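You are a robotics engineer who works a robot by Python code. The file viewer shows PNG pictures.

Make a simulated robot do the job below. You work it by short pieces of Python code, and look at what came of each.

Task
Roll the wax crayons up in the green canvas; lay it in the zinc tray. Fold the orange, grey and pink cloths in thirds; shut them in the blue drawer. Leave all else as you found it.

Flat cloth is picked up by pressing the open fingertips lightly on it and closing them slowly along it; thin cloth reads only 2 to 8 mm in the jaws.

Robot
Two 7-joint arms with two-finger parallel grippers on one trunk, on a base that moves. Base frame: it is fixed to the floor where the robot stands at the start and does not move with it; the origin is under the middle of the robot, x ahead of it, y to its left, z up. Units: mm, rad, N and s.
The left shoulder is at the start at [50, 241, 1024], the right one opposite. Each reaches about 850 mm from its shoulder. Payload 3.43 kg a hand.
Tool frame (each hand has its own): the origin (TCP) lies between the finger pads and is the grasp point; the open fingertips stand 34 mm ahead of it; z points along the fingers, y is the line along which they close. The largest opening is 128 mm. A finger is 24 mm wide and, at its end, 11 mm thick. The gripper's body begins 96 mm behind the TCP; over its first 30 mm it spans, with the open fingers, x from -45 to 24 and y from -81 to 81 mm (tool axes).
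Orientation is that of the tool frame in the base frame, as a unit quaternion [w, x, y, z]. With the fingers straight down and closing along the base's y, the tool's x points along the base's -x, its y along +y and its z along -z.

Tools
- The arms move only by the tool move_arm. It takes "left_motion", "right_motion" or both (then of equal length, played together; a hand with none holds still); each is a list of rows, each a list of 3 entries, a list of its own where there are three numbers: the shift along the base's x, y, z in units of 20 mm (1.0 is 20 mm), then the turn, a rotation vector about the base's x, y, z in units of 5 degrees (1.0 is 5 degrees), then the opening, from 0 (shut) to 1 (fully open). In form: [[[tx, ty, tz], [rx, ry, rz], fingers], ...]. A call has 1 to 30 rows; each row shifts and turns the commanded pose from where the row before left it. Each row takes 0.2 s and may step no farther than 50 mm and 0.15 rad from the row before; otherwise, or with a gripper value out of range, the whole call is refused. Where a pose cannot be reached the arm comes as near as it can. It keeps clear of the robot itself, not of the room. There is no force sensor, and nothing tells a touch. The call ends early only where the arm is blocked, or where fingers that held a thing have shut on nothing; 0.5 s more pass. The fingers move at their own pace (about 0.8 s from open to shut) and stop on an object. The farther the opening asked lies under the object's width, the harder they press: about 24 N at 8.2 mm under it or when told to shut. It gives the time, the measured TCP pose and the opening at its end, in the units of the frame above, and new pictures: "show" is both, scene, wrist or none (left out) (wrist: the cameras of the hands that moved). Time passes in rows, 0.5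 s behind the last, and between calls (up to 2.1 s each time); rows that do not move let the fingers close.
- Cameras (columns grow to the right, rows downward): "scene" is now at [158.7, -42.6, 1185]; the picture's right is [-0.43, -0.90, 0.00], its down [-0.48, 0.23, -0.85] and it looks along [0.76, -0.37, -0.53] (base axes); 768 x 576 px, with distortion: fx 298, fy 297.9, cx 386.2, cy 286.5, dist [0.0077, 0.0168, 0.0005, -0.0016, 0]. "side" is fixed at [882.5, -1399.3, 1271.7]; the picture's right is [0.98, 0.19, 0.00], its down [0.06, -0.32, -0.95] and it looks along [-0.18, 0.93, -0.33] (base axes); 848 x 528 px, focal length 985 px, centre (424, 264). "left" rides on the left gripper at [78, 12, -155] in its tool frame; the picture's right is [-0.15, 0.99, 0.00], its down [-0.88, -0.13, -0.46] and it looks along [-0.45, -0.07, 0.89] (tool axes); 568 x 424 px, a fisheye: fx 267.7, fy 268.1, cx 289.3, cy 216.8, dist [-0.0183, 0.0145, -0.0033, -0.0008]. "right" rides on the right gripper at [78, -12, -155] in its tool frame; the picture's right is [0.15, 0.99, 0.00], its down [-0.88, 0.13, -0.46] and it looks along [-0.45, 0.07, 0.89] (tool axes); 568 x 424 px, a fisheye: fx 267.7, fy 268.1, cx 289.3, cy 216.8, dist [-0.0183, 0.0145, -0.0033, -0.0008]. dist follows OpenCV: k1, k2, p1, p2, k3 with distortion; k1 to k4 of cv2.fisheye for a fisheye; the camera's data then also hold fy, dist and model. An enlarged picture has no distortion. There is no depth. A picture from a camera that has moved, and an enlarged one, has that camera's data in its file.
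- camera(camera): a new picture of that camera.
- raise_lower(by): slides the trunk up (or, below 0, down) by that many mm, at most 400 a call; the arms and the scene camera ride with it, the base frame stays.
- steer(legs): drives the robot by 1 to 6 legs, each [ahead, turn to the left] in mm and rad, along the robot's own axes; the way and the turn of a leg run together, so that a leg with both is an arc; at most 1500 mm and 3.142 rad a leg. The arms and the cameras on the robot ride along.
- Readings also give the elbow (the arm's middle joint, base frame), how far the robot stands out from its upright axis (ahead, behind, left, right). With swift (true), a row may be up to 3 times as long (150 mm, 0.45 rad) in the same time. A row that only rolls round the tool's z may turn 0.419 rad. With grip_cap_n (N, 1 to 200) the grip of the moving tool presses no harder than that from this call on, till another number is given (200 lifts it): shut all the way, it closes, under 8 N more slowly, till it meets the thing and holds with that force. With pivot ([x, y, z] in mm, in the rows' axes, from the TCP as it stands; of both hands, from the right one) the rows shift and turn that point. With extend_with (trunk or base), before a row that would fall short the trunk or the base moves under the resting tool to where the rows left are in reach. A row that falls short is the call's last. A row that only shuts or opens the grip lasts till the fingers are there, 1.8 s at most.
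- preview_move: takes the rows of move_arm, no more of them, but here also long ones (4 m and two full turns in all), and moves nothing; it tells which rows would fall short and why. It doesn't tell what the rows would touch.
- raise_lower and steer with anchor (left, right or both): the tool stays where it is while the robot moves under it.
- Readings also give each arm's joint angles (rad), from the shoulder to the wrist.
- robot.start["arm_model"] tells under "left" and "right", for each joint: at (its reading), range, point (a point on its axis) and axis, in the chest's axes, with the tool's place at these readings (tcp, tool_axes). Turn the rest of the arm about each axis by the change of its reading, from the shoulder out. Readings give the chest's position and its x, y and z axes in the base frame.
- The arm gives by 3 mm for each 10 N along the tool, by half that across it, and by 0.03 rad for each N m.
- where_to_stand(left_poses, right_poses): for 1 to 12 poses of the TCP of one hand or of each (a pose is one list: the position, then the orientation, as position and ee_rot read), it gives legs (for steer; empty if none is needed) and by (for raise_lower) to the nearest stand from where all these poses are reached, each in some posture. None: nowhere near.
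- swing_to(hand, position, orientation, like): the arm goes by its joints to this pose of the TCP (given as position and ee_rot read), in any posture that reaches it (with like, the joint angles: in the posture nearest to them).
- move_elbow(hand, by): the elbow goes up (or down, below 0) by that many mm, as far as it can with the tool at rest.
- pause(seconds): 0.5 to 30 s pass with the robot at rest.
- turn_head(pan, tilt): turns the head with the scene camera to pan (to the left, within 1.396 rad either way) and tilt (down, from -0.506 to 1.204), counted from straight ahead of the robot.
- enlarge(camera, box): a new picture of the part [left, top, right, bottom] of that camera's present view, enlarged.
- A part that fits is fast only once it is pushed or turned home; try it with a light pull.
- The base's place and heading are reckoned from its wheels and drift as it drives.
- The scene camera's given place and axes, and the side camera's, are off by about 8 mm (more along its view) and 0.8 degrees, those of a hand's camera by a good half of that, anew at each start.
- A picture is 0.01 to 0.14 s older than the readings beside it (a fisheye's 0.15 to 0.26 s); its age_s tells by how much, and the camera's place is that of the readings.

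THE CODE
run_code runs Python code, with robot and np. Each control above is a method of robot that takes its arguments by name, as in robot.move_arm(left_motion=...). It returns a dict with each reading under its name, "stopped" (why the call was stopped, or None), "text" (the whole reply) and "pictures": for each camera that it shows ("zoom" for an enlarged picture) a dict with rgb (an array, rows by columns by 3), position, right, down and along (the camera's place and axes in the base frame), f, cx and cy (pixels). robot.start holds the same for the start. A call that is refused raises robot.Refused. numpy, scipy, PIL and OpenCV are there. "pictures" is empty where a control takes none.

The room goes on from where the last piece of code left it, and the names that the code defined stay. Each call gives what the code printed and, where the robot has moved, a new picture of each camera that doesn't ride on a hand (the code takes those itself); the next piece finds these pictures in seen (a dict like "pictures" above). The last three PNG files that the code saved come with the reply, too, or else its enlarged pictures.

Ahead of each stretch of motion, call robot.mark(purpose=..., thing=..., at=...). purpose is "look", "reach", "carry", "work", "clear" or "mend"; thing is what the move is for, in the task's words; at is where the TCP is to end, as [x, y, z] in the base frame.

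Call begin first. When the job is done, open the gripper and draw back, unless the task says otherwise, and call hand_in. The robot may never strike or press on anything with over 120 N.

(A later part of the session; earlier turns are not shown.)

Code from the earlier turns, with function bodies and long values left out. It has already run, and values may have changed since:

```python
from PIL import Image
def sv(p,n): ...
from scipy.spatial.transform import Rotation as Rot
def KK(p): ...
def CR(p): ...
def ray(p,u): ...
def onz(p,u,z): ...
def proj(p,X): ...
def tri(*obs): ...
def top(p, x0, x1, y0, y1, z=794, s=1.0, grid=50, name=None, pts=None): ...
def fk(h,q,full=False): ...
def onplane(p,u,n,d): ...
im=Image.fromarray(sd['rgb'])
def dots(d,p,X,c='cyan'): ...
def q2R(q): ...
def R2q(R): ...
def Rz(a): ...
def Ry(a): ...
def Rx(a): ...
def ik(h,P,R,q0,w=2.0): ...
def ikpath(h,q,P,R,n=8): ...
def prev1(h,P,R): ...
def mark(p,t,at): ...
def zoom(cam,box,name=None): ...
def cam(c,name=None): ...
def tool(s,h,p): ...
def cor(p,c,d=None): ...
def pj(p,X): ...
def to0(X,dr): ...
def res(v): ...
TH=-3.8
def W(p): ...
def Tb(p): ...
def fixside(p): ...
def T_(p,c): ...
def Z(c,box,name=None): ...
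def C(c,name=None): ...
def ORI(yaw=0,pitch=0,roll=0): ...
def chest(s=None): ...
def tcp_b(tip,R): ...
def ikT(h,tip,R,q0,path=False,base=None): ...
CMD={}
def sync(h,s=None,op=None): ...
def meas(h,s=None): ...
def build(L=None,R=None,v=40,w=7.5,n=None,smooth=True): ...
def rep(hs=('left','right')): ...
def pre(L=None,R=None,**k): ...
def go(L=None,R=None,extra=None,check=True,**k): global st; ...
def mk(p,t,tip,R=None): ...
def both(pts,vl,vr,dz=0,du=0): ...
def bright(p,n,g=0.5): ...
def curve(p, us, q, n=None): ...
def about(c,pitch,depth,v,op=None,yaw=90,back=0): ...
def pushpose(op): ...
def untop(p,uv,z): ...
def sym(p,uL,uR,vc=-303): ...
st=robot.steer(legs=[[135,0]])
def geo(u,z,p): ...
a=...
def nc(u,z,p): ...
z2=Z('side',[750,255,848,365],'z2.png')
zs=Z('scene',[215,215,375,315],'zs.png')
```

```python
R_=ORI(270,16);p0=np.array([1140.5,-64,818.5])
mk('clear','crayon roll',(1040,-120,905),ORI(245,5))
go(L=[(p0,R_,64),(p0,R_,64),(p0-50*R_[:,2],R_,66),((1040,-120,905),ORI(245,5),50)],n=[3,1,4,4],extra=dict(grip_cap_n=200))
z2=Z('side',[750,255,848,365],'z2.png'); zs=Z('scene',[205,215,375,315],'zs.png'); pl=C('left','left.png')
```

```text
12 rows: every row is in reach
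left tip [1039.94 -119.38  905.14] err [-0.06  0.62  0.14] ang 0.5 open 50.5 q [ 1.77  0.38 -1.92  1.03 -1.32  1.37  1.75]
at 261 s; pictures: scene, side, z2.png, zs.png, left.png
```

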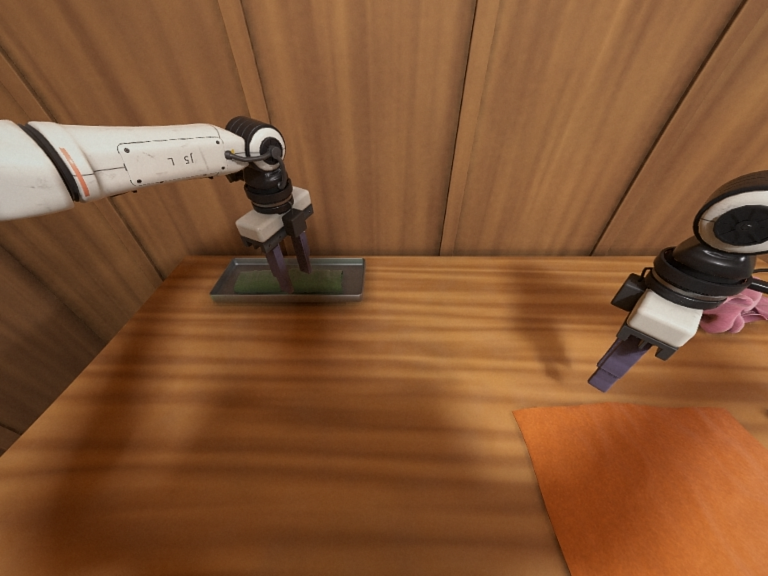

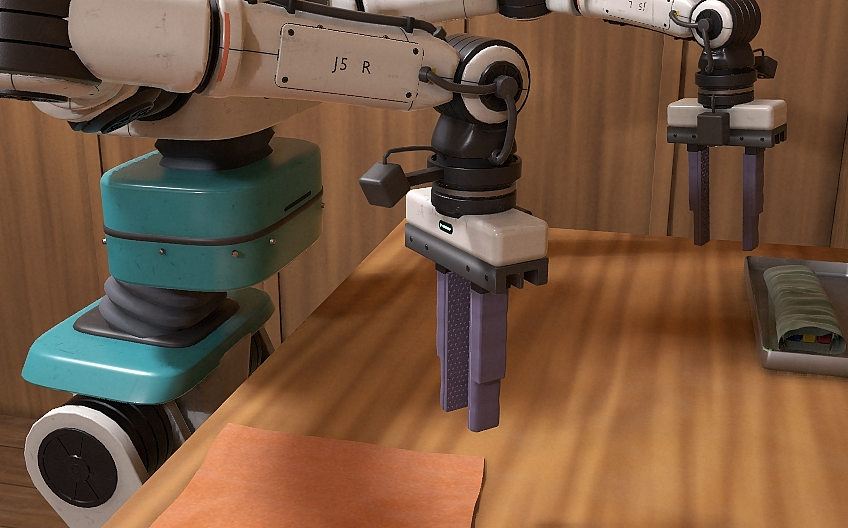

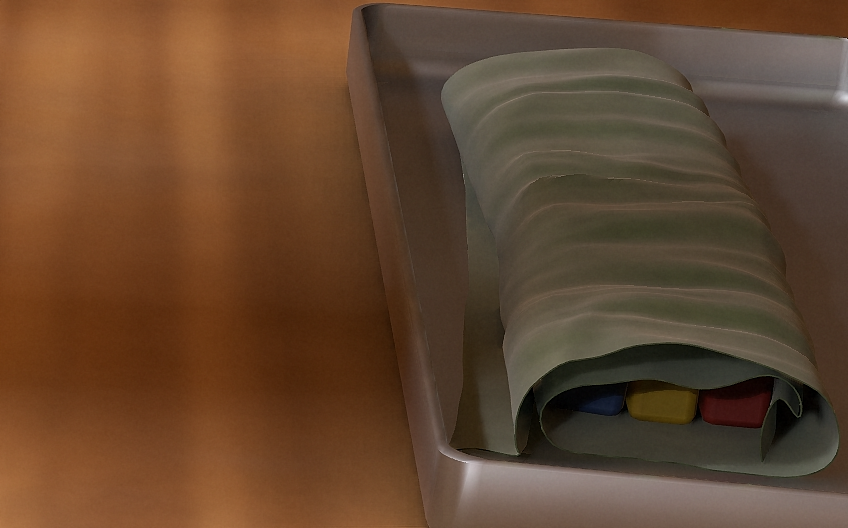

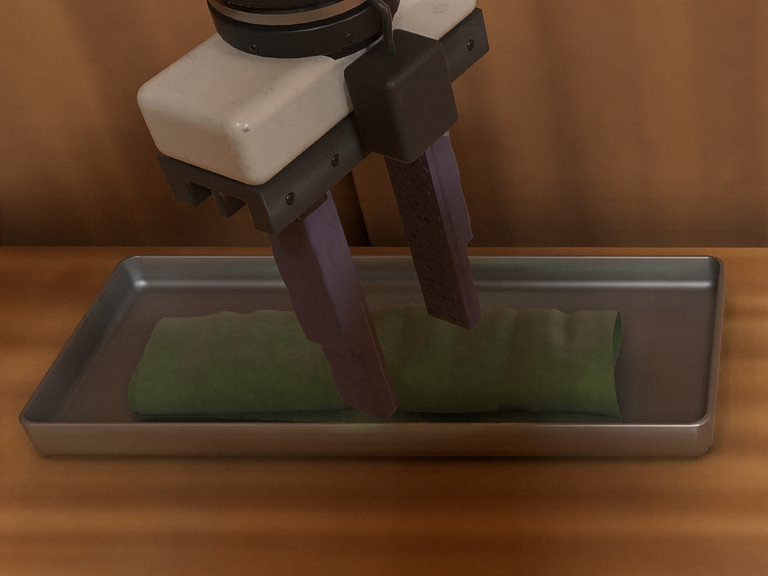

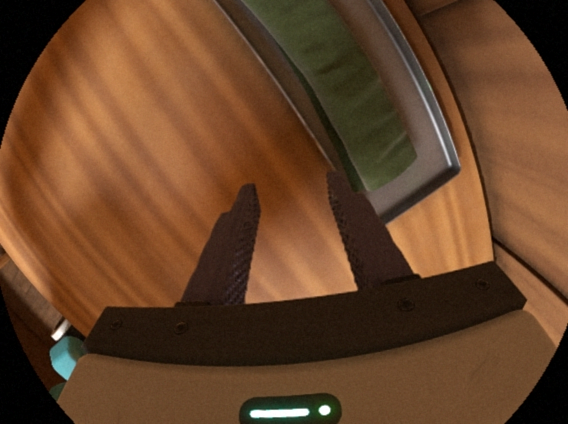

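```python
c,A=chest();print(Tb(c))
ql=np.array(st['left_joint angles']);qr=np.array(st['right_joint angles'])
for back in (80,110):
    b=(c-A[:,0]*back,A);print('back',back)
    q1,e=ikT('left',(700,-300,900),ORI(200),ql,path=True,base=b)
    q2,e=ikT('right',(790,-600,880),ORI(120),qr,path=True,base=b)
    for v,z,ro in [(-540,800,0),(-200,820,0),(-320,900,15),(-423,815,35),(-528,800,0),(-420,900,-15),(-303,815,-35)]:
        q1,e1=ikT('left',(585,v,z),ORI(180,0,ro),q1,path=True,base=b)
        q2,e2=ikT('right',(795,v,z),ORI(180,0,ro),q2,path=True,base=b)
        P1=[Tb(b[0]+A@x) for x in fk('left',q1,True)[2]];P2=[Tb(b[0]+A@x) for x in fk('right',q2,True)[2]]
        print(v,z,ro,'L',np.round(q1,2),round(e1),'R',np.round(q2,2),round(e2),'elb',np.round(P1[3]),np.round(P2[3]))
```

```text
[ 416.81 -303.24 1153.6 ]
back 80
-540 800 0 L [ 1.18 -0.38 -1.57  1.44 -1.96  1.55  1.81] 31 R [ 1.76  0.78 -2.1   1.77  1.64 -1.16 -2.21] 0 elb [ 646. -197. 1046.] [ 615. -750. 1188.]
-200 820 0 L [ 1.23  0.6  -1.55  2.44 -1.88  1.67  1.83] 0 R [ 1.64 -0.19 -1.9   1.12  1.79 -1.29 -1.89] 0 elb [ 642.   94. 1066.] [ 687. -470. 1168.]
-320 900 15 L [ 1.43 -0.09 -1.46  1.92 -1.54  1.97  2.04] 0 R [ 1.76  0.44 -1.79  1.68  1.83 -1.17 -1.97] 0 elb [ 692. -113. 1114.] [ 669. -660. 1204.]
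-423 815 35 L [ 1.2  -0.38 -1.61  1.41 -1.78  1.99  1.84] 59 R [ 1.43  0.91 -1.76  1.73  1.96 -0.88 -2.56] 0 elb [ 649. -197. 1052.] [ 587. -778. 1121.]
-528 800 0 L [ 1.18 -0.38 -1.57  1.45 -1.96  1.58  1.82] 24 R [ 1.67  0.78 -1.96  1.77  1.57 -1.24 -2.17] 0 elb [ 646. -197. 1046.] [ 617. -750. 1168.]
-420 900 -15 L [ 1.25 -0.   -1.34  2.06 -1.86  1.68  1.97] 0 R [ 1.83  0.3  -1.88  1.6   1.73 -1.58 -1.9 ] 0 elb [ 684.  -84. 1061.] [ 678. -620. 1226.]
-303 815 -35 L [ 0.87  0.82 -1.4   2.45 -2.14  1.08  1.55] 0 R [ 1.36 -0.38 -1.7   0.77  1.22 -1.95 -2.  ] 1 elb [ 564.  151. 1010.] [ 660. -412. 1092.]
back 110
-540 800 0 L [ 1.22 -0.38 -1.57  1.36 -1.92  1.52  1.74] 29 R [ 1.73  0.72 -2.07  1.63  1.68 -1.18 -2.29] 0 elb [ 621. -197. 1057.] [ 597. -737. 1183.]
-200 820 0 L [ 1.28  0.61 -1.55  2.35 -1.85  1.63  1.73] 0 R [ 1.61 -0.23 -1.9   0.94  1.81 -1.32 -2.01] 0 elb [ 613.   99. 1077.] [ 653. -456. 1159.]
-320 900 15 L [ 1.48 -0.06 -1.48  1.85 -1.54  1.94  1.93] 0 R [ 1.74  0.4  -1.79  1.54  1.86 -1.2  -2.06] 0 elb [ 665. -102. 1127.] [ 645. -648. 1200.]
-423 815 35 L [ 1.23 -0.38 -1.6   1.34 -1.82  1.99  1.75] 57 R [ 1.41  0.84 -1.72  1.59  2.   -0.93 -2.62] 0 elb [ 621. -197. 1058.] [ 572. -763. 1116.]
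-528 800 0 L [ 1.22 -0.38 -1.57  1.36 -1.92  1.55  1.74] 21 R [ 1.65  0.72 -1.95  1.63  1.61 -1.24 -2.26] 0 elb [ 621. -197. 1058.] [ 600. -736. 1165.]
-420 900 -15 L [ 1.3   0.04 -1.34  1.99 -1.83  1.63  1.88] 0 R [ 1.82  0.26 -1.89  1.47  1.73 -1.59 -2.  ] 0 elb [ 658.  -72. 1074.] [ 652. -608. 1221.]
-303 815 -35 L [ 0.91  0.81 -1.38  2.36 -2.04  1.06  1.47] 0 R [ 1.32 -0.38 -1.58  0.68  1.06 -1.94 -2.11] 10 elb [ 541.  149. 1017.] [ 628. -412. 1084.]
at 261 s; pictures: none, as the robot has not moved
```

```python
mk('reach','orange cloth',(930,-230,905))
st=robot.steer(legs=[[-90,-0.19]]); print(st['text'])
sync('left',op=50);sync('right',op=30);rep()
c,A=chest();print(Tb(c),np.degrees(np.arctan2(A[1,0],A[0,0])-TH))
ps=C('scene');pr=C('right','right.png');pd=C('side')
top(ps,500,900,-950,-450,z=799.5,s=1.6,name='top.png')
```

```text
t: 262.4
left_position: [951.8, -298.5, 939.2]
left_ee_rot: [0.026, 0.905, 0.422, 0.033]
left_opening: 50.5
left_joint angles: [1.772, 0.374, -1.915, 1.016, -1.319, 1.377, 1.742]
left_elbow: [723.0, -80.0, 1206.0]
right_position: [614.8, -737.2, 934.4]
right_ee_rot: [0.0, -0.258, 0.966, 0.003]
right_opening: 29.6
right_joint angles: [2.114, 1.129, -2.173, 1.965, 1.745, -1.391, -0.038]
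right_elbow: [344.0, -859.0, 1220.0]
trunk travel left (down, up): [-325.0, 76.0]
robot x, y, heading: [301.4, -317.2, -0.273]
stands out: [680.0, 280.0, 410.0, 580.0]
chest position: [304.9, -314.7, 1153.7]
chest axes: [[0.9641, -0.2655, -0.0002], [0.2655, 0.9641, -0.0001], [0.0003, 0.0, 1.0]]
head pan, tilt: [-0.002, 0.723]
left tip [ 972.31 -235.23  905.32] err [0. 0. 0.] ang 0.0 open 50.5 q [ 1.77  0.37 -1.92  1.02 -1.32  1.38  1.74]
right tip [ 662.24 -694.64  900.4 ] err [0. 0. 0.] ang 0.0 open 29.6 q [ 2.11  1.13 -2.17  1.97  1.75 -1.39 -0.04]
[ 325.09 -293.8  1153.7 ] 202.32713195988373
at 262 s; pictures: scene, side, right.png, top.png
```

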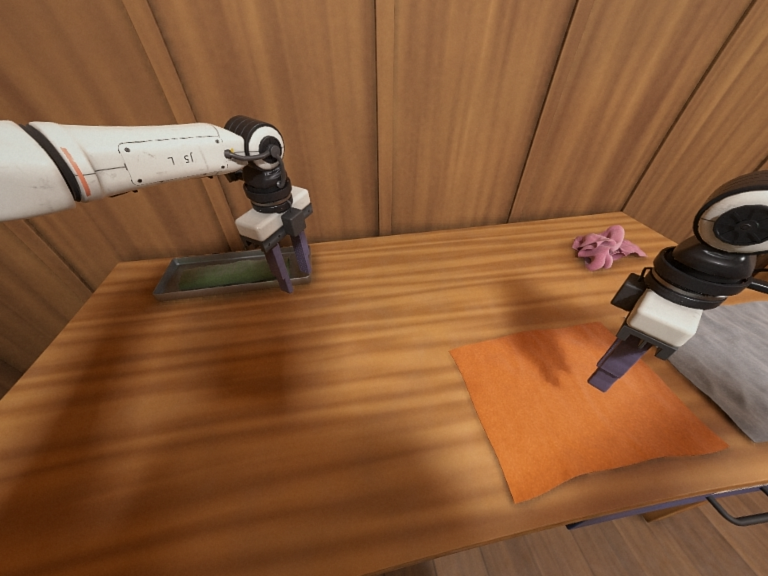

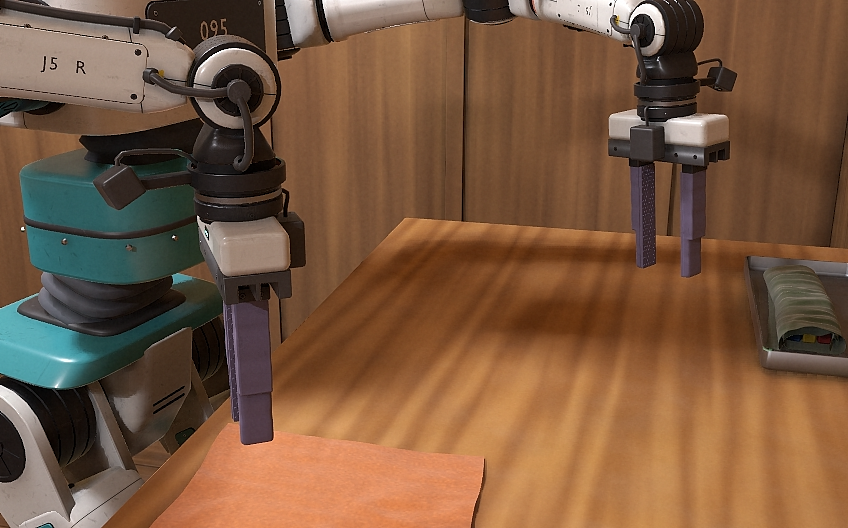

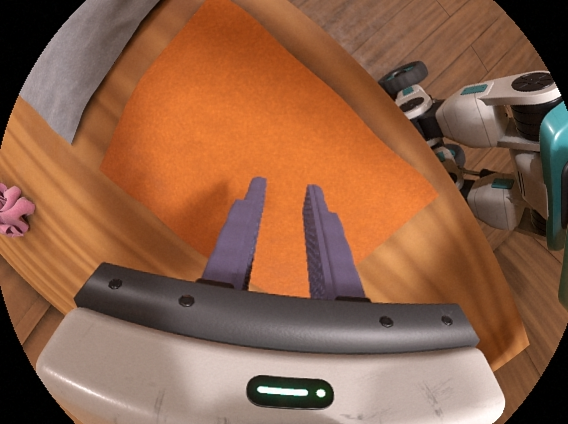

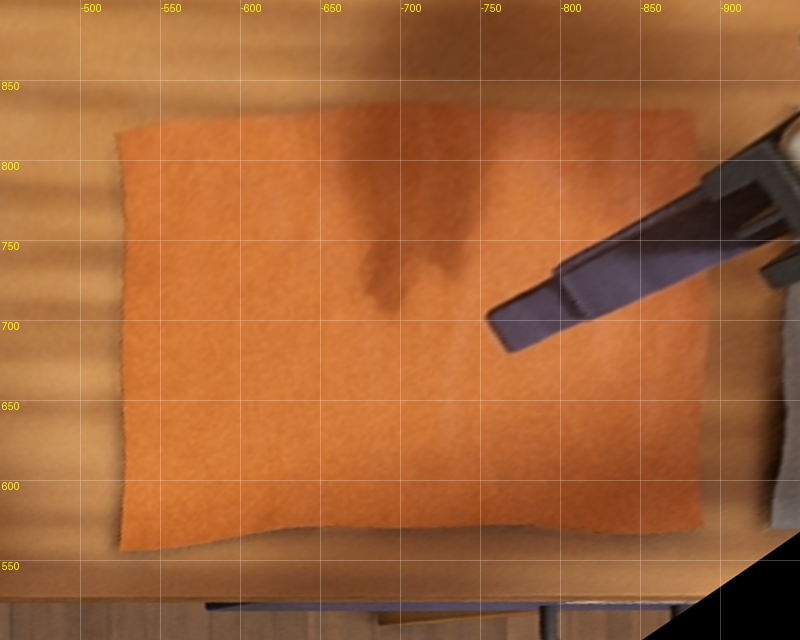

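```python
Y=ORI(180)
mk('reach','orange cloth',(790,-543,822),Y)
go(L=[((760,-290,895),ORI(215),35),((600,-420,865),ORI(190),26),((583,-543,822),Y,26)],
   R=[((770,-690,895),ORI(95),28),((795,-620,865),ORI(150),26),((790,-543,822),Y,26)],w=8.2)
pl=C('left');pr=C('right');z1=Z('side',[200,330,520,500],'z1.png')
a=top(pl,530,680,-610,-460,z=800,s=4,grid=10);b=top(pr,720,870,-610,-460,z=800,s=4,grid=10)
im=Image.new('RGB',(1200,600));im.paste(a,(0,0));im.paste(b,(600,0));im.save('top.png')
```

```text
19 rows: left hand would fall short: row 19 (row 19: the arm would meet the robot's body; short by 35.0 mm and 0.035 rad; no clear posture reaches the last pose from here; it does with the tool turned by [-0.262, 0.017, 0.0] rad about the base axes; with extend_with the robot looks for a place from which the rows are in reach)
Traceback (most recent call last):
  File "code102", line 3, in <module>
    go(L=[((760,-290,895),ORI(215),35),((600,-420,865),ORI(190),26),((583,-543,822),Y,26)],
    ~~^^^^^^^^^^^^^^^^^^^^^^^^^^^^^^^^^^^^^^^^^^^^^^^^^^^^^^^^^^^^^^^^^^^^^^^^^^^^^^^^^^^^^
  File "code16", line 57, in go
    if check and not pre(L,R,**k): raise RuntimeError('out of reach')
                                   ^^^^^^^^^^^^^^^^^^^^^^^^^^^^^^^^^^
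RuntimeError: out of reach
at 262 s; pictures: scene, side
```

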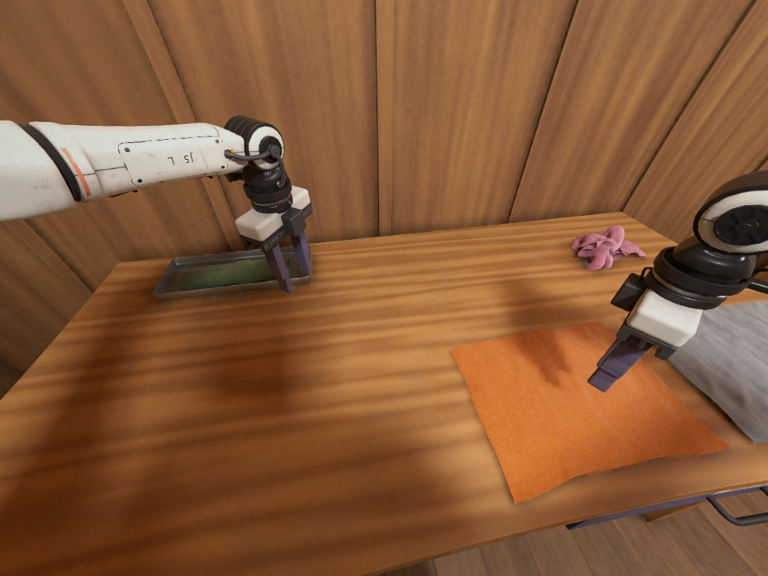

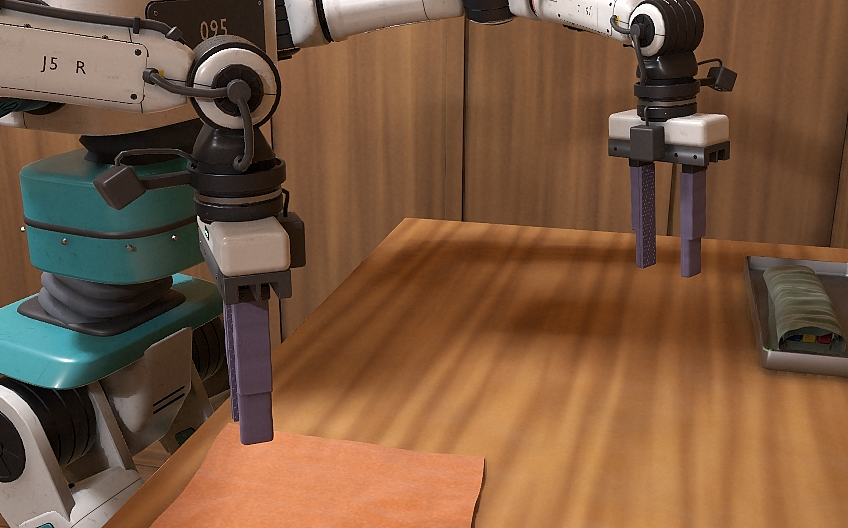

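```python
def rf():
    c,A=chest(); o=Tb(c); a=Tb(A[:,0]); hd=np.degrees(np.arctan2(a[1],a[0])); return o,hd
def RP(a,l,z):
    o,hd=rf(); p=Rz(hd)@np.array([a,l,0.]); return np.array([o[0]+p[0],o[1]+p[1],z])
def prev(L=None,R=None,**k):
    "preview with long rows between waypoints"
    rows={}
    for h,w in (('left',L),('right',R)):
        if not w: continue
        p0,r0=tcp_b(CMD[h][0],CMD[h][1]);rs=[]
        for wp in w:
            p1,r1=tcp_b(wp[0],wp[1]);rv=Rot.from_matrix(r1@r0.T).as_rotvec()
            rs.append([[float(a) for a in (p1-p0)/20],[float(a) for a in np.degrees(rv)/5],0.2]);p0,r0=p1,r1
        rows[h+'_motion']=rs
    return robot.preview_move(**rows)['text']
o,hd=rf();print(o,hd)
import re
for z in (800,725,880):
  for a in (260,300,350,420):
    t=prev(L=[(RP(a,0,max(z,800)),ORI(180+hd))]+[(RP(a,-l,z),ORI(180+hd)) for l in range(100,221,10)],R=[(RP(500,-330,900),ORI(34))]*14)
    m=re.search(r'row (\d+): ([^;]*)',t);print(z,a,(100+10*(int(m.group(1))-2),m.group(2)) if m else t)
```

```text
[ 325.09 -293.8  1153.7 ] -11.596830189829085
800 260 (160, "the arm would meet the robot's body")
800 300 (170, "the arm would meet the robot's body")
800 350 (170, "the arm would meet the robot's body")
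800 420 (160, "the arm would meet the robot's body")
725 260 (150, "the arm would meet the robot's body")
725 300 (170, "the arm would meet the robot's body")
725 350 (160, "the arm would meet the robot's body")
725 420 (150, "the arm would meet the robot's body")
880 260 (160, "the arm would meet the robot's body")
880 300 (170, "the arm would meet the robot's body")
880 350 (180, "the arm would meet the robot's body")
880 420 (170, "the arm would meet the robot's body")
at 262 s; pictures: scene, side
```

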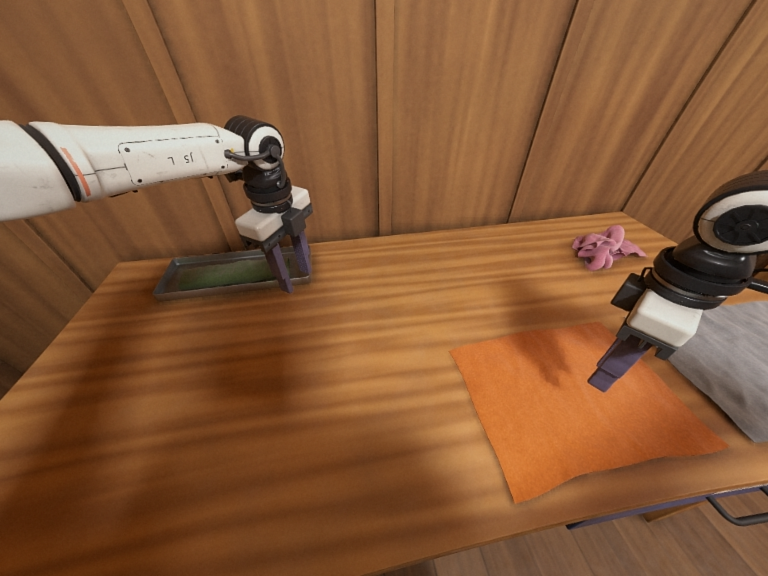

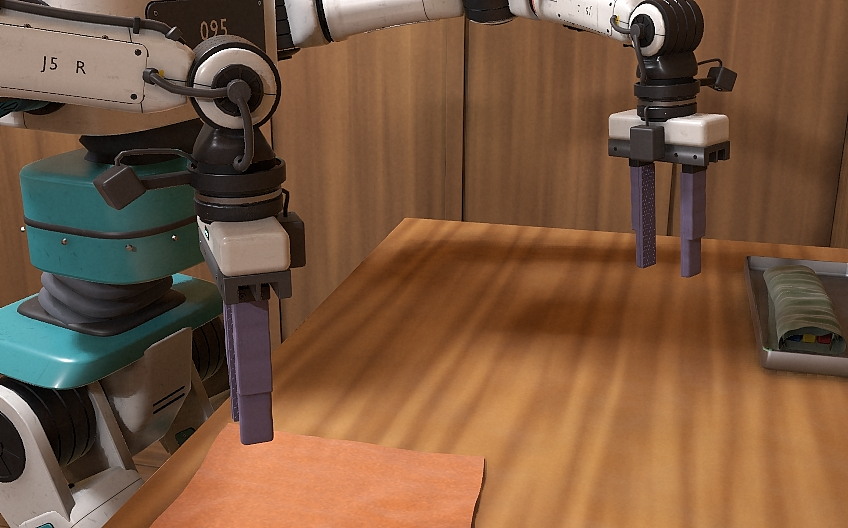

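```python
def seq(uL,uR,yL,yR,pts,pL=0):
    return dict(L=[((uL,v,z),ORI(yL,pL,ro)) for v,z,ro in pts],R=[((uR,v,z),ORI(yR,0,ro)) for v,z,ro in pts])
D=335
pts=[(-543,822,0),(-543,799,0),(-400,815,10),(-556+D,815,15),(-644+D,880,15),(-732+D,808,25),(-869+D,830,0),(-869+D,799,0),(-768+D,880,-12),(-680+D,810,-25)]
for uL,pL in ((790,0),(780,0),(785,3)):
  for yR in (180,0):
    s=seq(uL,583,180,yR,pts,pL)
    s['L']=[((850,-400,880),ORI(205))]+s['L'];s['R']=[((620,-620,880),ORI(107 if yR else 17))]+s['R']
    print(uL,pL,yR,prev(**s)[:420])
```

```text
790 0 180 left hand would fall short: row 2, 3, 7, 8, 9 (row 2: the arm would meet the robot's body; short by 40.0 mm and 0.122 rad; another posture of the arm reaches the last pose; with extend_with the robot looks for a place from which the rows are in reach)
790 0 0 left hand would fall short: row 2, 3, 7, 8, 9 (row 2: the arm would meet the robot's body; short by 40.0 mm and 0.105 rad; another posture of the arm reaches the last pose; with extend_with the robot looks for a place from which the rows are in reach)
780 0 180 left hand would fall short: row 2, 3, 8, 9 (row 2: the arm would meet the robot's body; short by 36.0 mm and 0.105 rad; another posture of the arm reaches the last pose; with extend_with the robot looks for a place from which the rows are in reach)
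780 0 0 left hand would fall short: row 2, 3, 8, 9 (row 2: the arm would meet the robot's body; short by 37.0 mm and 0.087 rad; another posture of the arm reaches the last pose; with extend_with the robot looks for a place from which the rows are in reach)
785 3 180 left hand would fall short: row 2, 3, 8, 9 (row 2: the arm would meet the robot's body; short by 34.0 mm and 0.087 rad; another posture of the arm reaches the last pose; with extend_with the robot looks for a place from which the rows are in reach)
785 3 0 left hand would fall short: row 2, 3, 8, 9 (row 2: the arm would meet the robot's body; short by 34.0 mm and 0.087 rad; another posture of the arm reaches the last pose; with extend_with the robot looks for a place from which the rows are in reach)
at 262 s; pictures: scene, side
```

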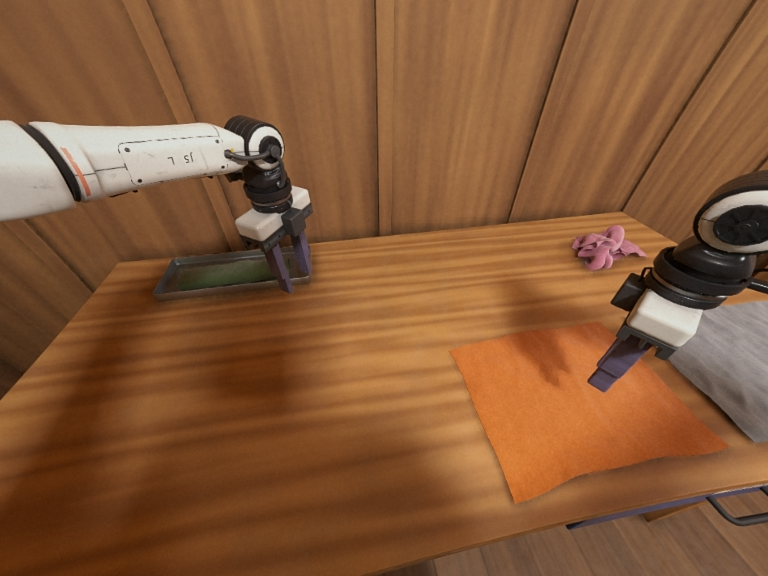

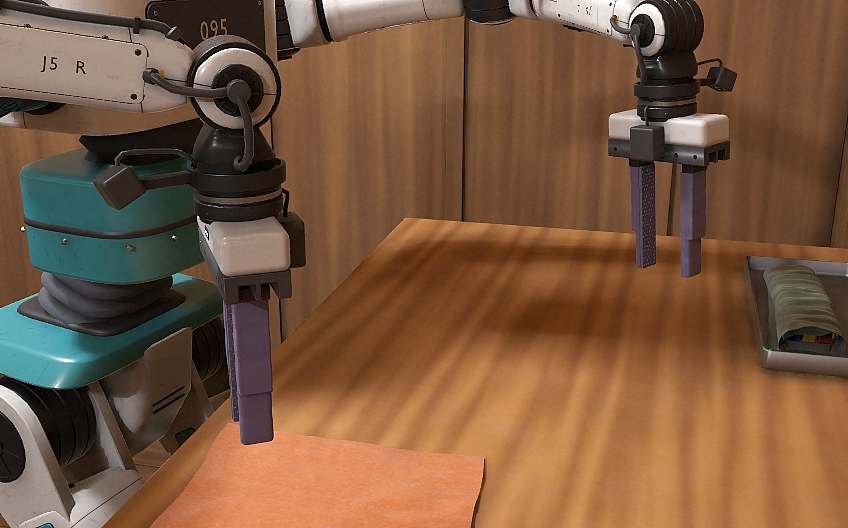

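```python
o,hd=rf()
for a in (190,210,230,260,300,350,400,450,480,510,540,570):
    ls=list(range(-20,201,10));out=[]
    t=prev(L=[(RP(max(a,300),100,850),ORI(180+hd)),(RP(a,60,800),ORI(180+hd))]+[(RP(a,-l,800),ORI(180+hd)) for l in ls],R=[(RP(400,-450,900),ORI(34))]*(len(ls)+2))
    m=re.search(r'row (\d+): ([^;]*)',t);out.append((-20+10*(int(m.group(1))-3),m.group(2)[-25:]) if m else t)
    for yR in (180,0):
        t=prev(R=[(RP(max(a,300),-200,850),ORI(90+hd)),(RP(a,-60,800),ORI(yR+hd))]+[(RP(a,l,800),ORI(yR+hd)) for l in ls],L=[(RP(450,450,900),ORI(220))]*(len(ls)+2))
        m=re.search(r'row (\d+): ([^;]*)',t);out.append((-20+10*(int(m.group(1))-3),m.group(2)[-25:]) if m else t)
    print(a,out)
```

```text
190 [(130, "uld meet the robot's body"), (140, "uld meet the robot's body"), (-30, "uld meet the robot's body")]
210 [(140, "uld meet the robot's body"), (150, "uld meet the robot's body"), (-30, "uld meet the robot's body")]
230 [(150, "uld meet the robot's body"), (160, "uld meet the robot's body"), (-30, "uld meet the robot's body")]
260 [(160, "uld meet the robot's body"), (170, "uld meet the robot's body"), (160, "uld meet the robot's body")]
300 [(170, "uld meet the robot's body"), (160, "uld meet the robot's body"), (170, "uld meet the robot's body")]
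350 [(170, "uld meet the robot's body"), (170, "uld meet the robot's body"), (170, "uld meet the robot's body")]
400 [(170, "uld meet the robot's body"), (160, "uld meet the robot's body"), (160, "uld meet the robot's body")]
450 [(150, "uld meet the robot's body"), (150, "uld meet the robot's body"), (140, "uld meet the robot's body")]
480 [(140, "uld meet the robot's body"), (140, "uld meet the robot's body"), (130, "uld meet the robot's body")]
510 [(120, "uld meet the robot's body"), (120, "uld meet the robot's body"), (110, "uld meet the robot's body")]
540 [(100, "uld meet the robot's body"), (90, "uld meet the robot's body"), (90, "uld meet the robot's body")]
570 [(70, "uld meet the robot's body"), (60, "uld meet the robot's body"), (60, "uld meet the robot's body")]
at 262 s; pictures: scene, side
```

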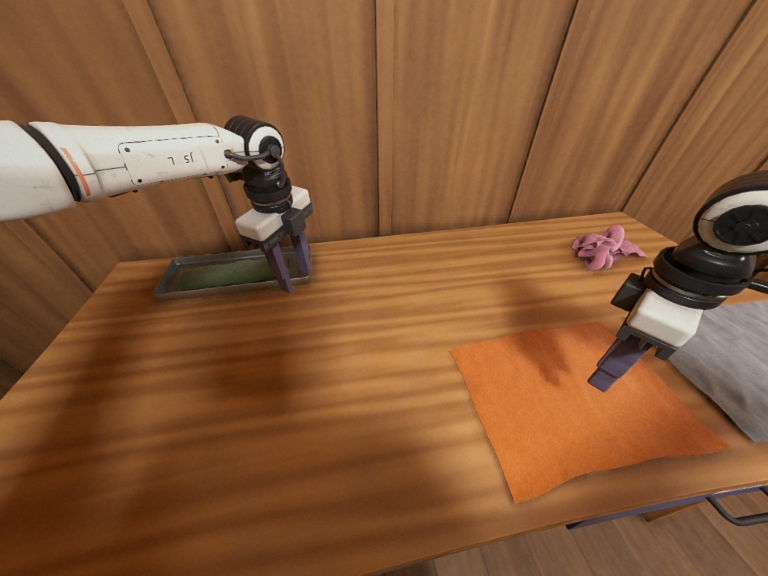

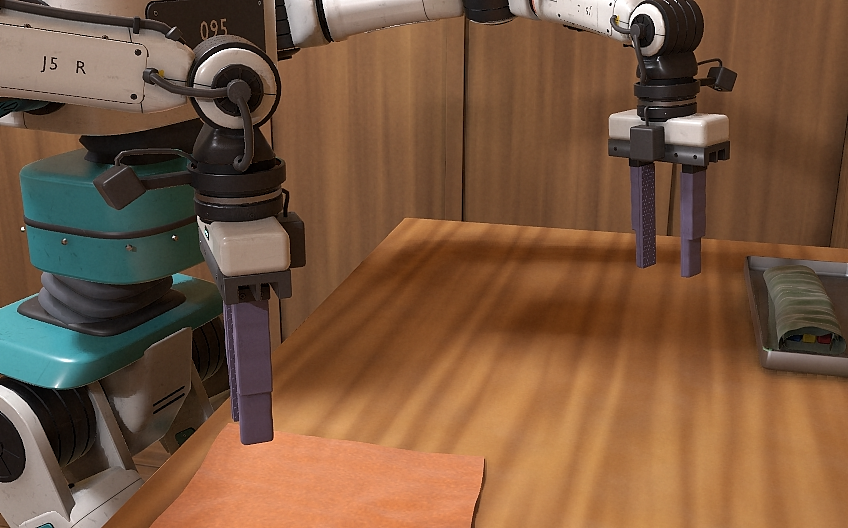

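```python
mk('reach','orange cloth',(790,-543,822),ORI(180))
st=robot.steer(legs=[[0,-0.12]]); print(st['stopped'],rf())
sync('left',op=50);sync('right',op=30);rep()
D=325
pts=[(-543,822,0),(-543,799,0),(-400,815,10),(-556+D,815,12),(-644+D,880,15),(-732+D,808,23),(-869+D,830,0),(-869+D,799,0),(-768+D,880,-12),(-680+D,810,-21)]
s=seq(790,583,180,180,pts)
s['L']=[((850,-430,880),ORI(205))]+s['L'];s['R']=[((600,-640,880),ORI(107))]+s['R']
print(prev(**s))
ps=C('scene')
top(ps,500,900,-950,-450,z=799.5,s=1.6,name='top.png')
```

```text
None (array([ 324.69, -293.93, 1153.7 ]), np.float64(-18.54616528777975))
left tip [ 974.37 -313.89  905.52] err [0. 0. 0.] ang 0.0 open 50.5 q [ 1.77  0.37 -1.92  1.02 -1.32  1.38  1.74]
right tip [ 610.97 -732.82  900.3 ] err [0. 0. 0.] ang 0.0 open 29.6 q [ 2.11  1.13 -2.17  1.97  1.75 -1.39 -0.04]
every row is in reach
at 264 s; pictures: scene, side, top.png
```

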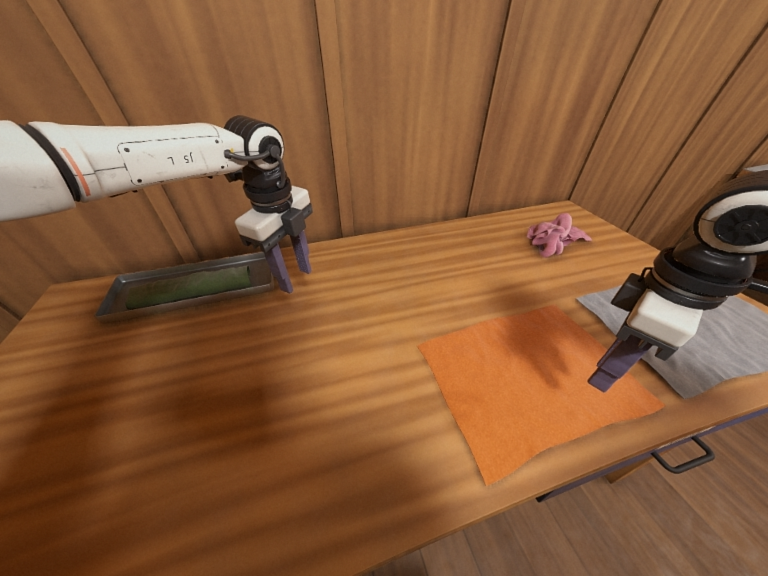

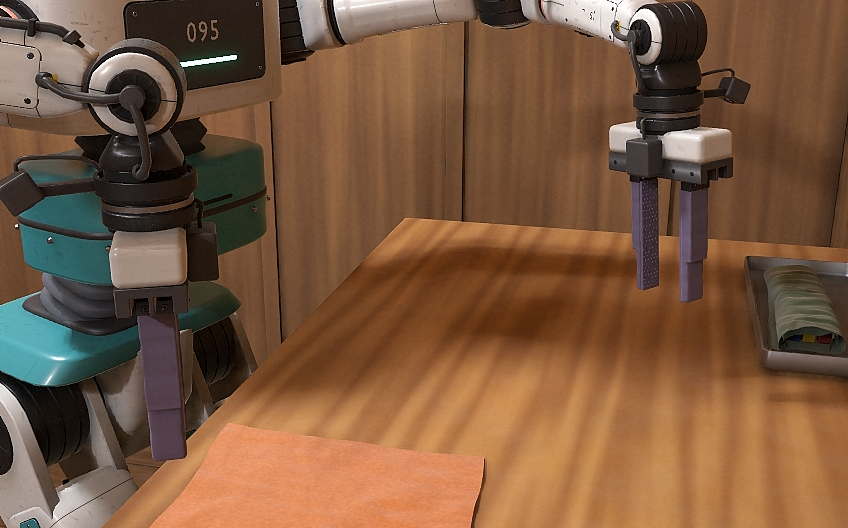

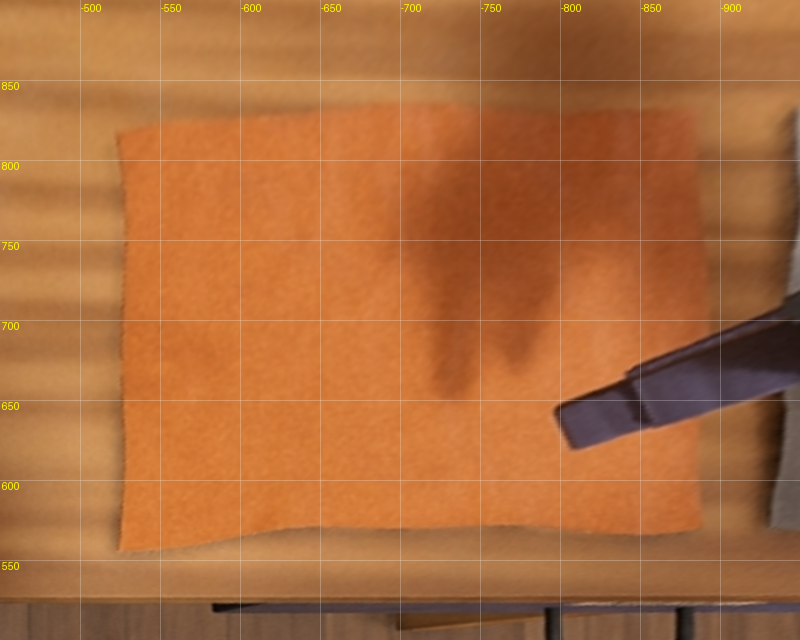

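```python
Y=ORI(180)
mk('reach','orange cloth',(790,-543,822),Y)
go(L=[((880,-420,880),ORI(205),35),((790,-543,822),Y,26)],
   R=[((600,-640,875),ORI(110),28),((585,-543,822),Y,26)],w=8.2)
def two(pl,pr,cl,cr,z=800,h=70,s=4.2,name='top.png',grid=10):
    a=top(pl,cl[0]-h,cl[0]+h,cl[1]-h,cl[1]+h,z=z,s=s,grid=grid);b=top(pr,cr[0]-h,cr[0]+h,cr[1]-h,cr[1]+h,z=z,s=s,grid=grid)
    im=Image.new('RGB',(a.width*2+6,a.height));im.paste(a,(0,0));im.paste(b,(a.width+6,0));im.save(name)
pl=C('left');pr=C('right');z1=Z('side',[200,330,520,500],'z1.png')
two(pl,pr,(790,-535),(585,-535),grid=20)
```

```text
20 rows: every row is in reach
left tip [ 789.48 -542.77  822.2 ] err [-0.52  0.23  0.2 ] ang 0.4 open 26.5 q [ 1.58 -0.24 -1.87  0.8  -1.36  1.37  1.34]
right tip [ 584.58 -542.61  822.5 ] err [-0.42  0.39  0.5 ] ang 0.4 open 26.5 q [ 1.84  0.7  -2.1   2.26  1.51 -1.17 -1.95]
at 268 s; pictures: scene, side, z1.png, top.png
```

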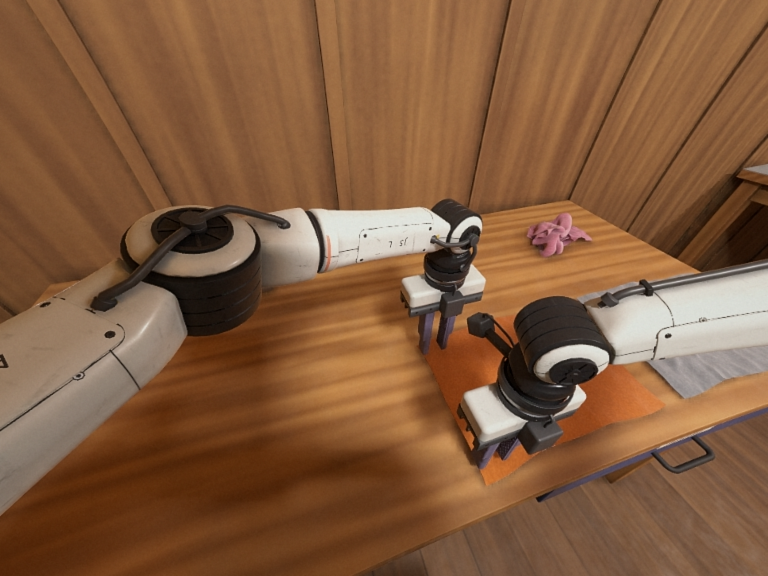

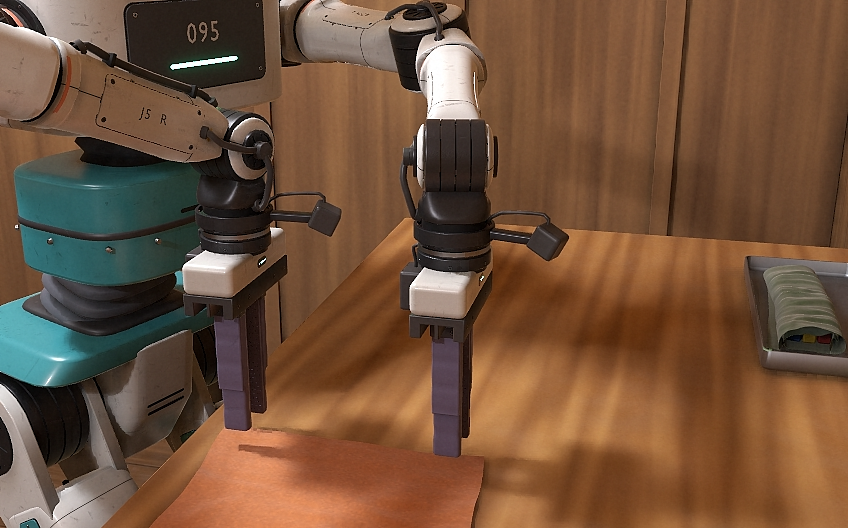

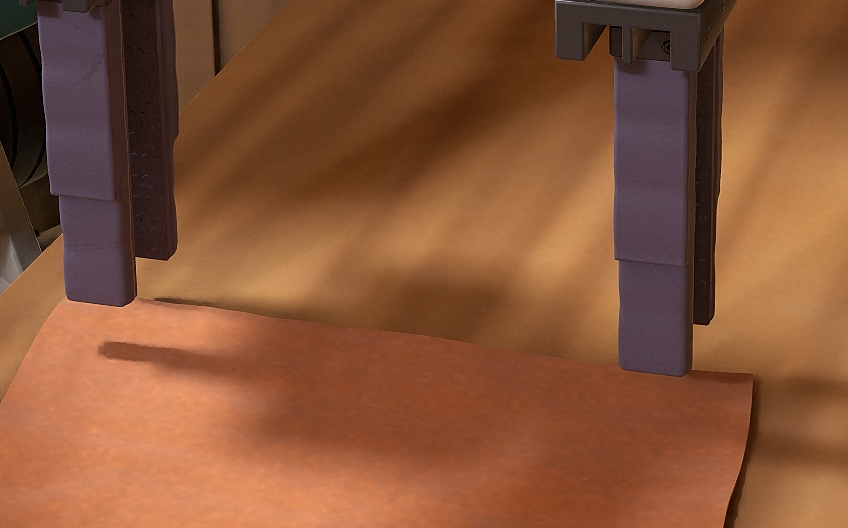

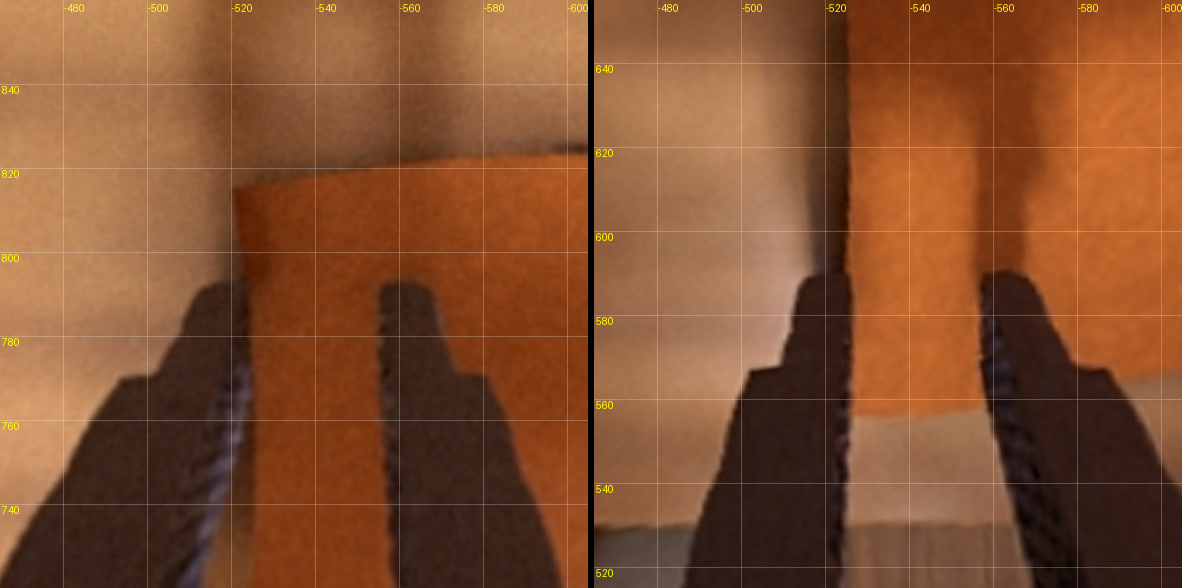

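```python
mk('reach','orange cloth',(790,-543,798),Y)
go(L=[((792,-543,804),Y,26),((792,-543,798.3),Y,26)],R=[((584,-546,805),Y,26),((584,-546,799.3),Y,26)],n=[2,2])
z1=Z('side',[200,370,520,500],'z1.png')
```

```text
4 rows: every row is in reach
left tip [ 791.85 -543.29  801.  ] err [-0.15 -0.29  2.7 ] ang 0.4 open 25.3 q [ 1.53 -0.25 -1.89  0.75 -1.37  1.34  1.32]
right tip [ 583.78 -545.64  802.1 ] err [-0.22  0.36  2.8 ] ang 0.2 open 26.5 q [ 1.8   0.7  -2.13  2.25  1.45 -1.14 -1.94]
at 270 s; pictures: scene, side, z1.png
```

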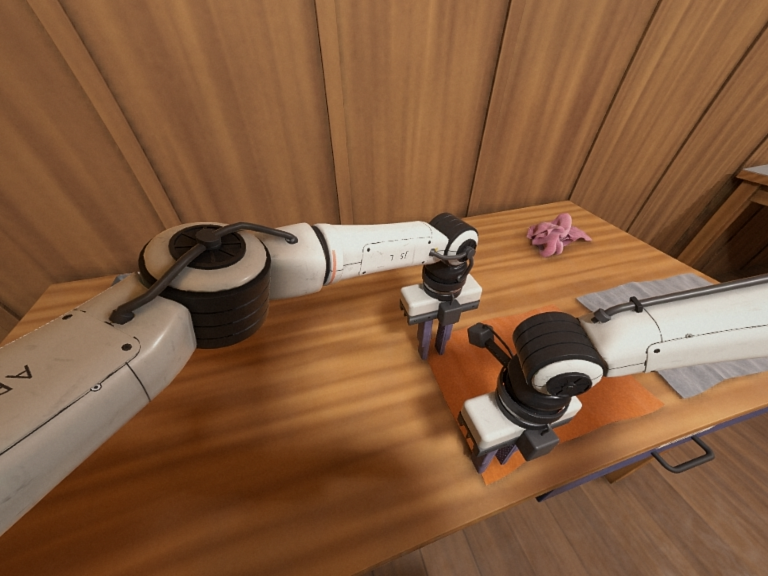

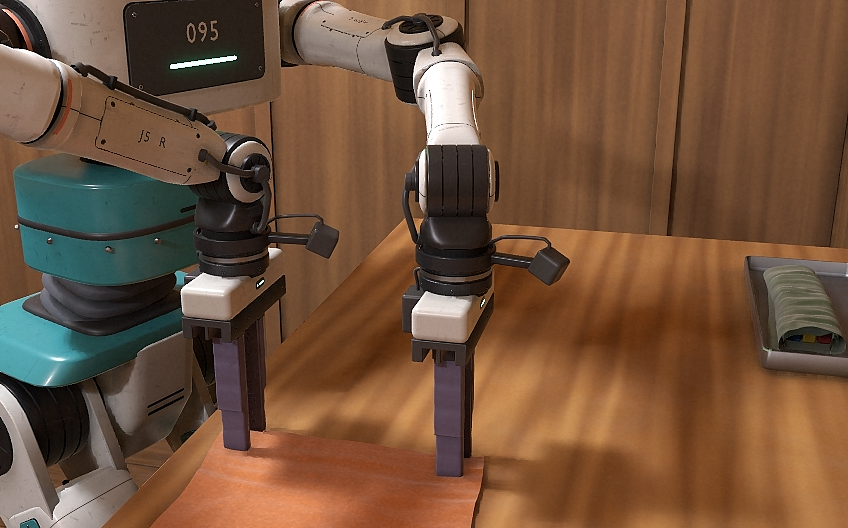

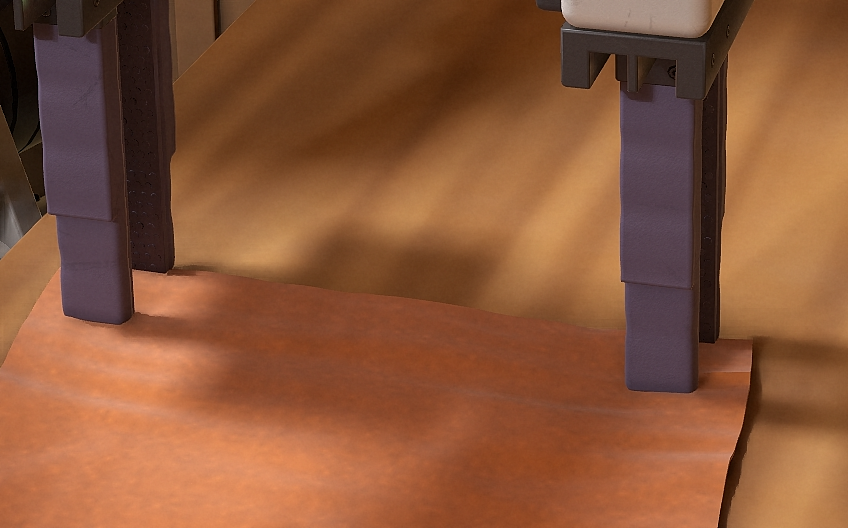

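```python
mk('work','orange cloth',(790,-543,799),Y)
go(L=[((792,-543,799),Y,0),((792,-543,799),Y,0)],R=[((584,-546,800),Y,0),((584,-546,800),Y,0)],n=[6,2],extra=dict(grip_cap_n=200))
z1=Z('side',[200,370,520,500],'z1.png');pl=C('left');pr=C('right');two(pl,pr,(790,-535),(585,-535),grid=20)
```

```text
8 rows: every row is in reach
left tip [ 791.91 -542.68  801.3 ] err [-0.09  0.32  2.3 ] ang 0.4 open 0.0 q [ 1.54 -0.24 -1.88  0.77 -1.38  1.33  1.32]
right tip [ 584.21 -545.55  802.2 ] err [0.21 0.45 2.2 ] ang 0.3 open 0.0 q [ 1.8   0.7  -2.13  2.25  1.45 -1.14 -1.94]
at 274 s; pictures: scene, side, z1.png, top.png
```

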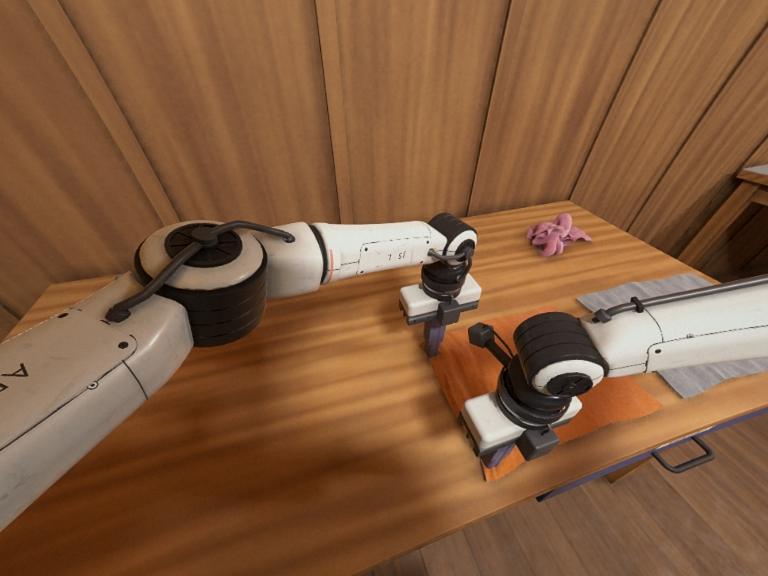

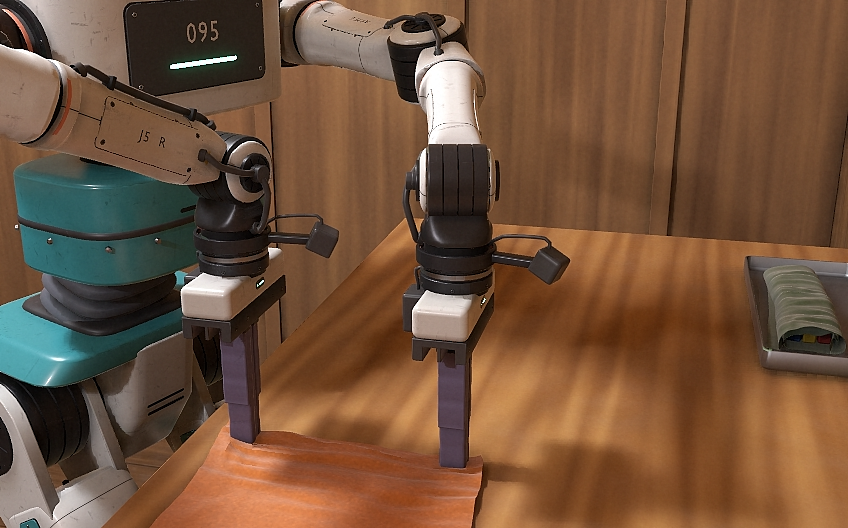

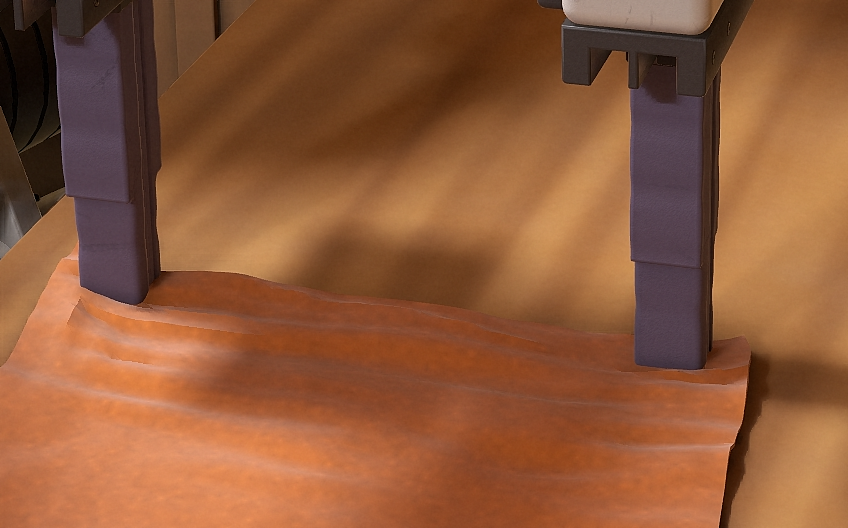

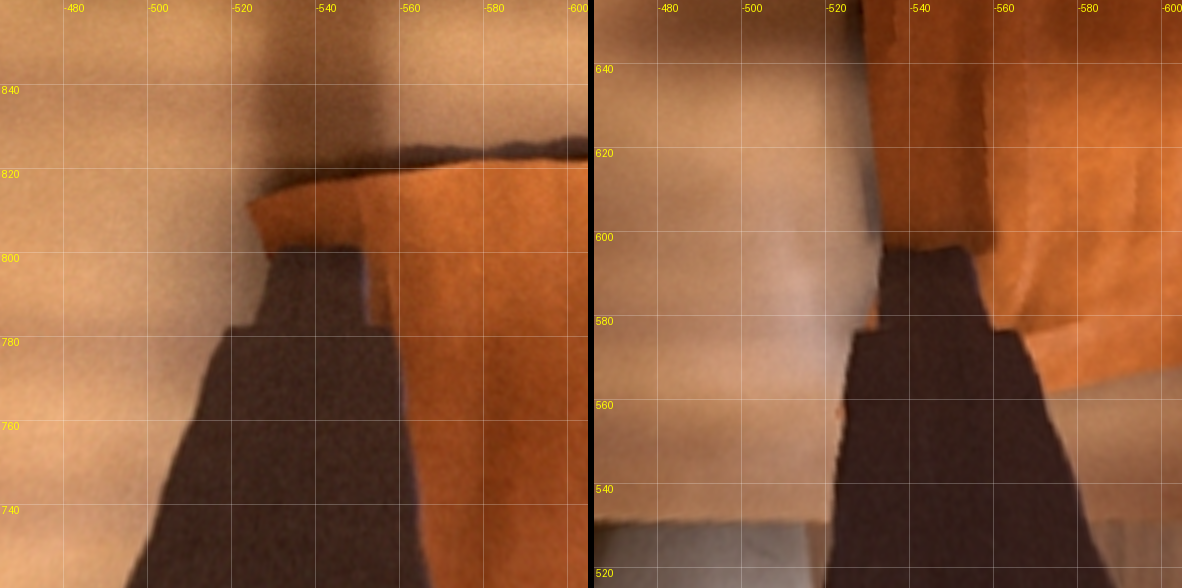

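```python
z1=Z('side',[400,430,520,528],'z1.png')
z3=Z('side',[150,400,300,528],'z3.png')
pd2=Z('side',[140,380,520,528])
top(pd2,540,850,-680,-490,z=800.5,s=3.5,grid=20,name='top.png')
print(onz(z1,[(0,0)],800))
```

```text
[ 707.   -495.19  800.  ]
at 274 s; pictures: z1.png, z3.png, top.png
```

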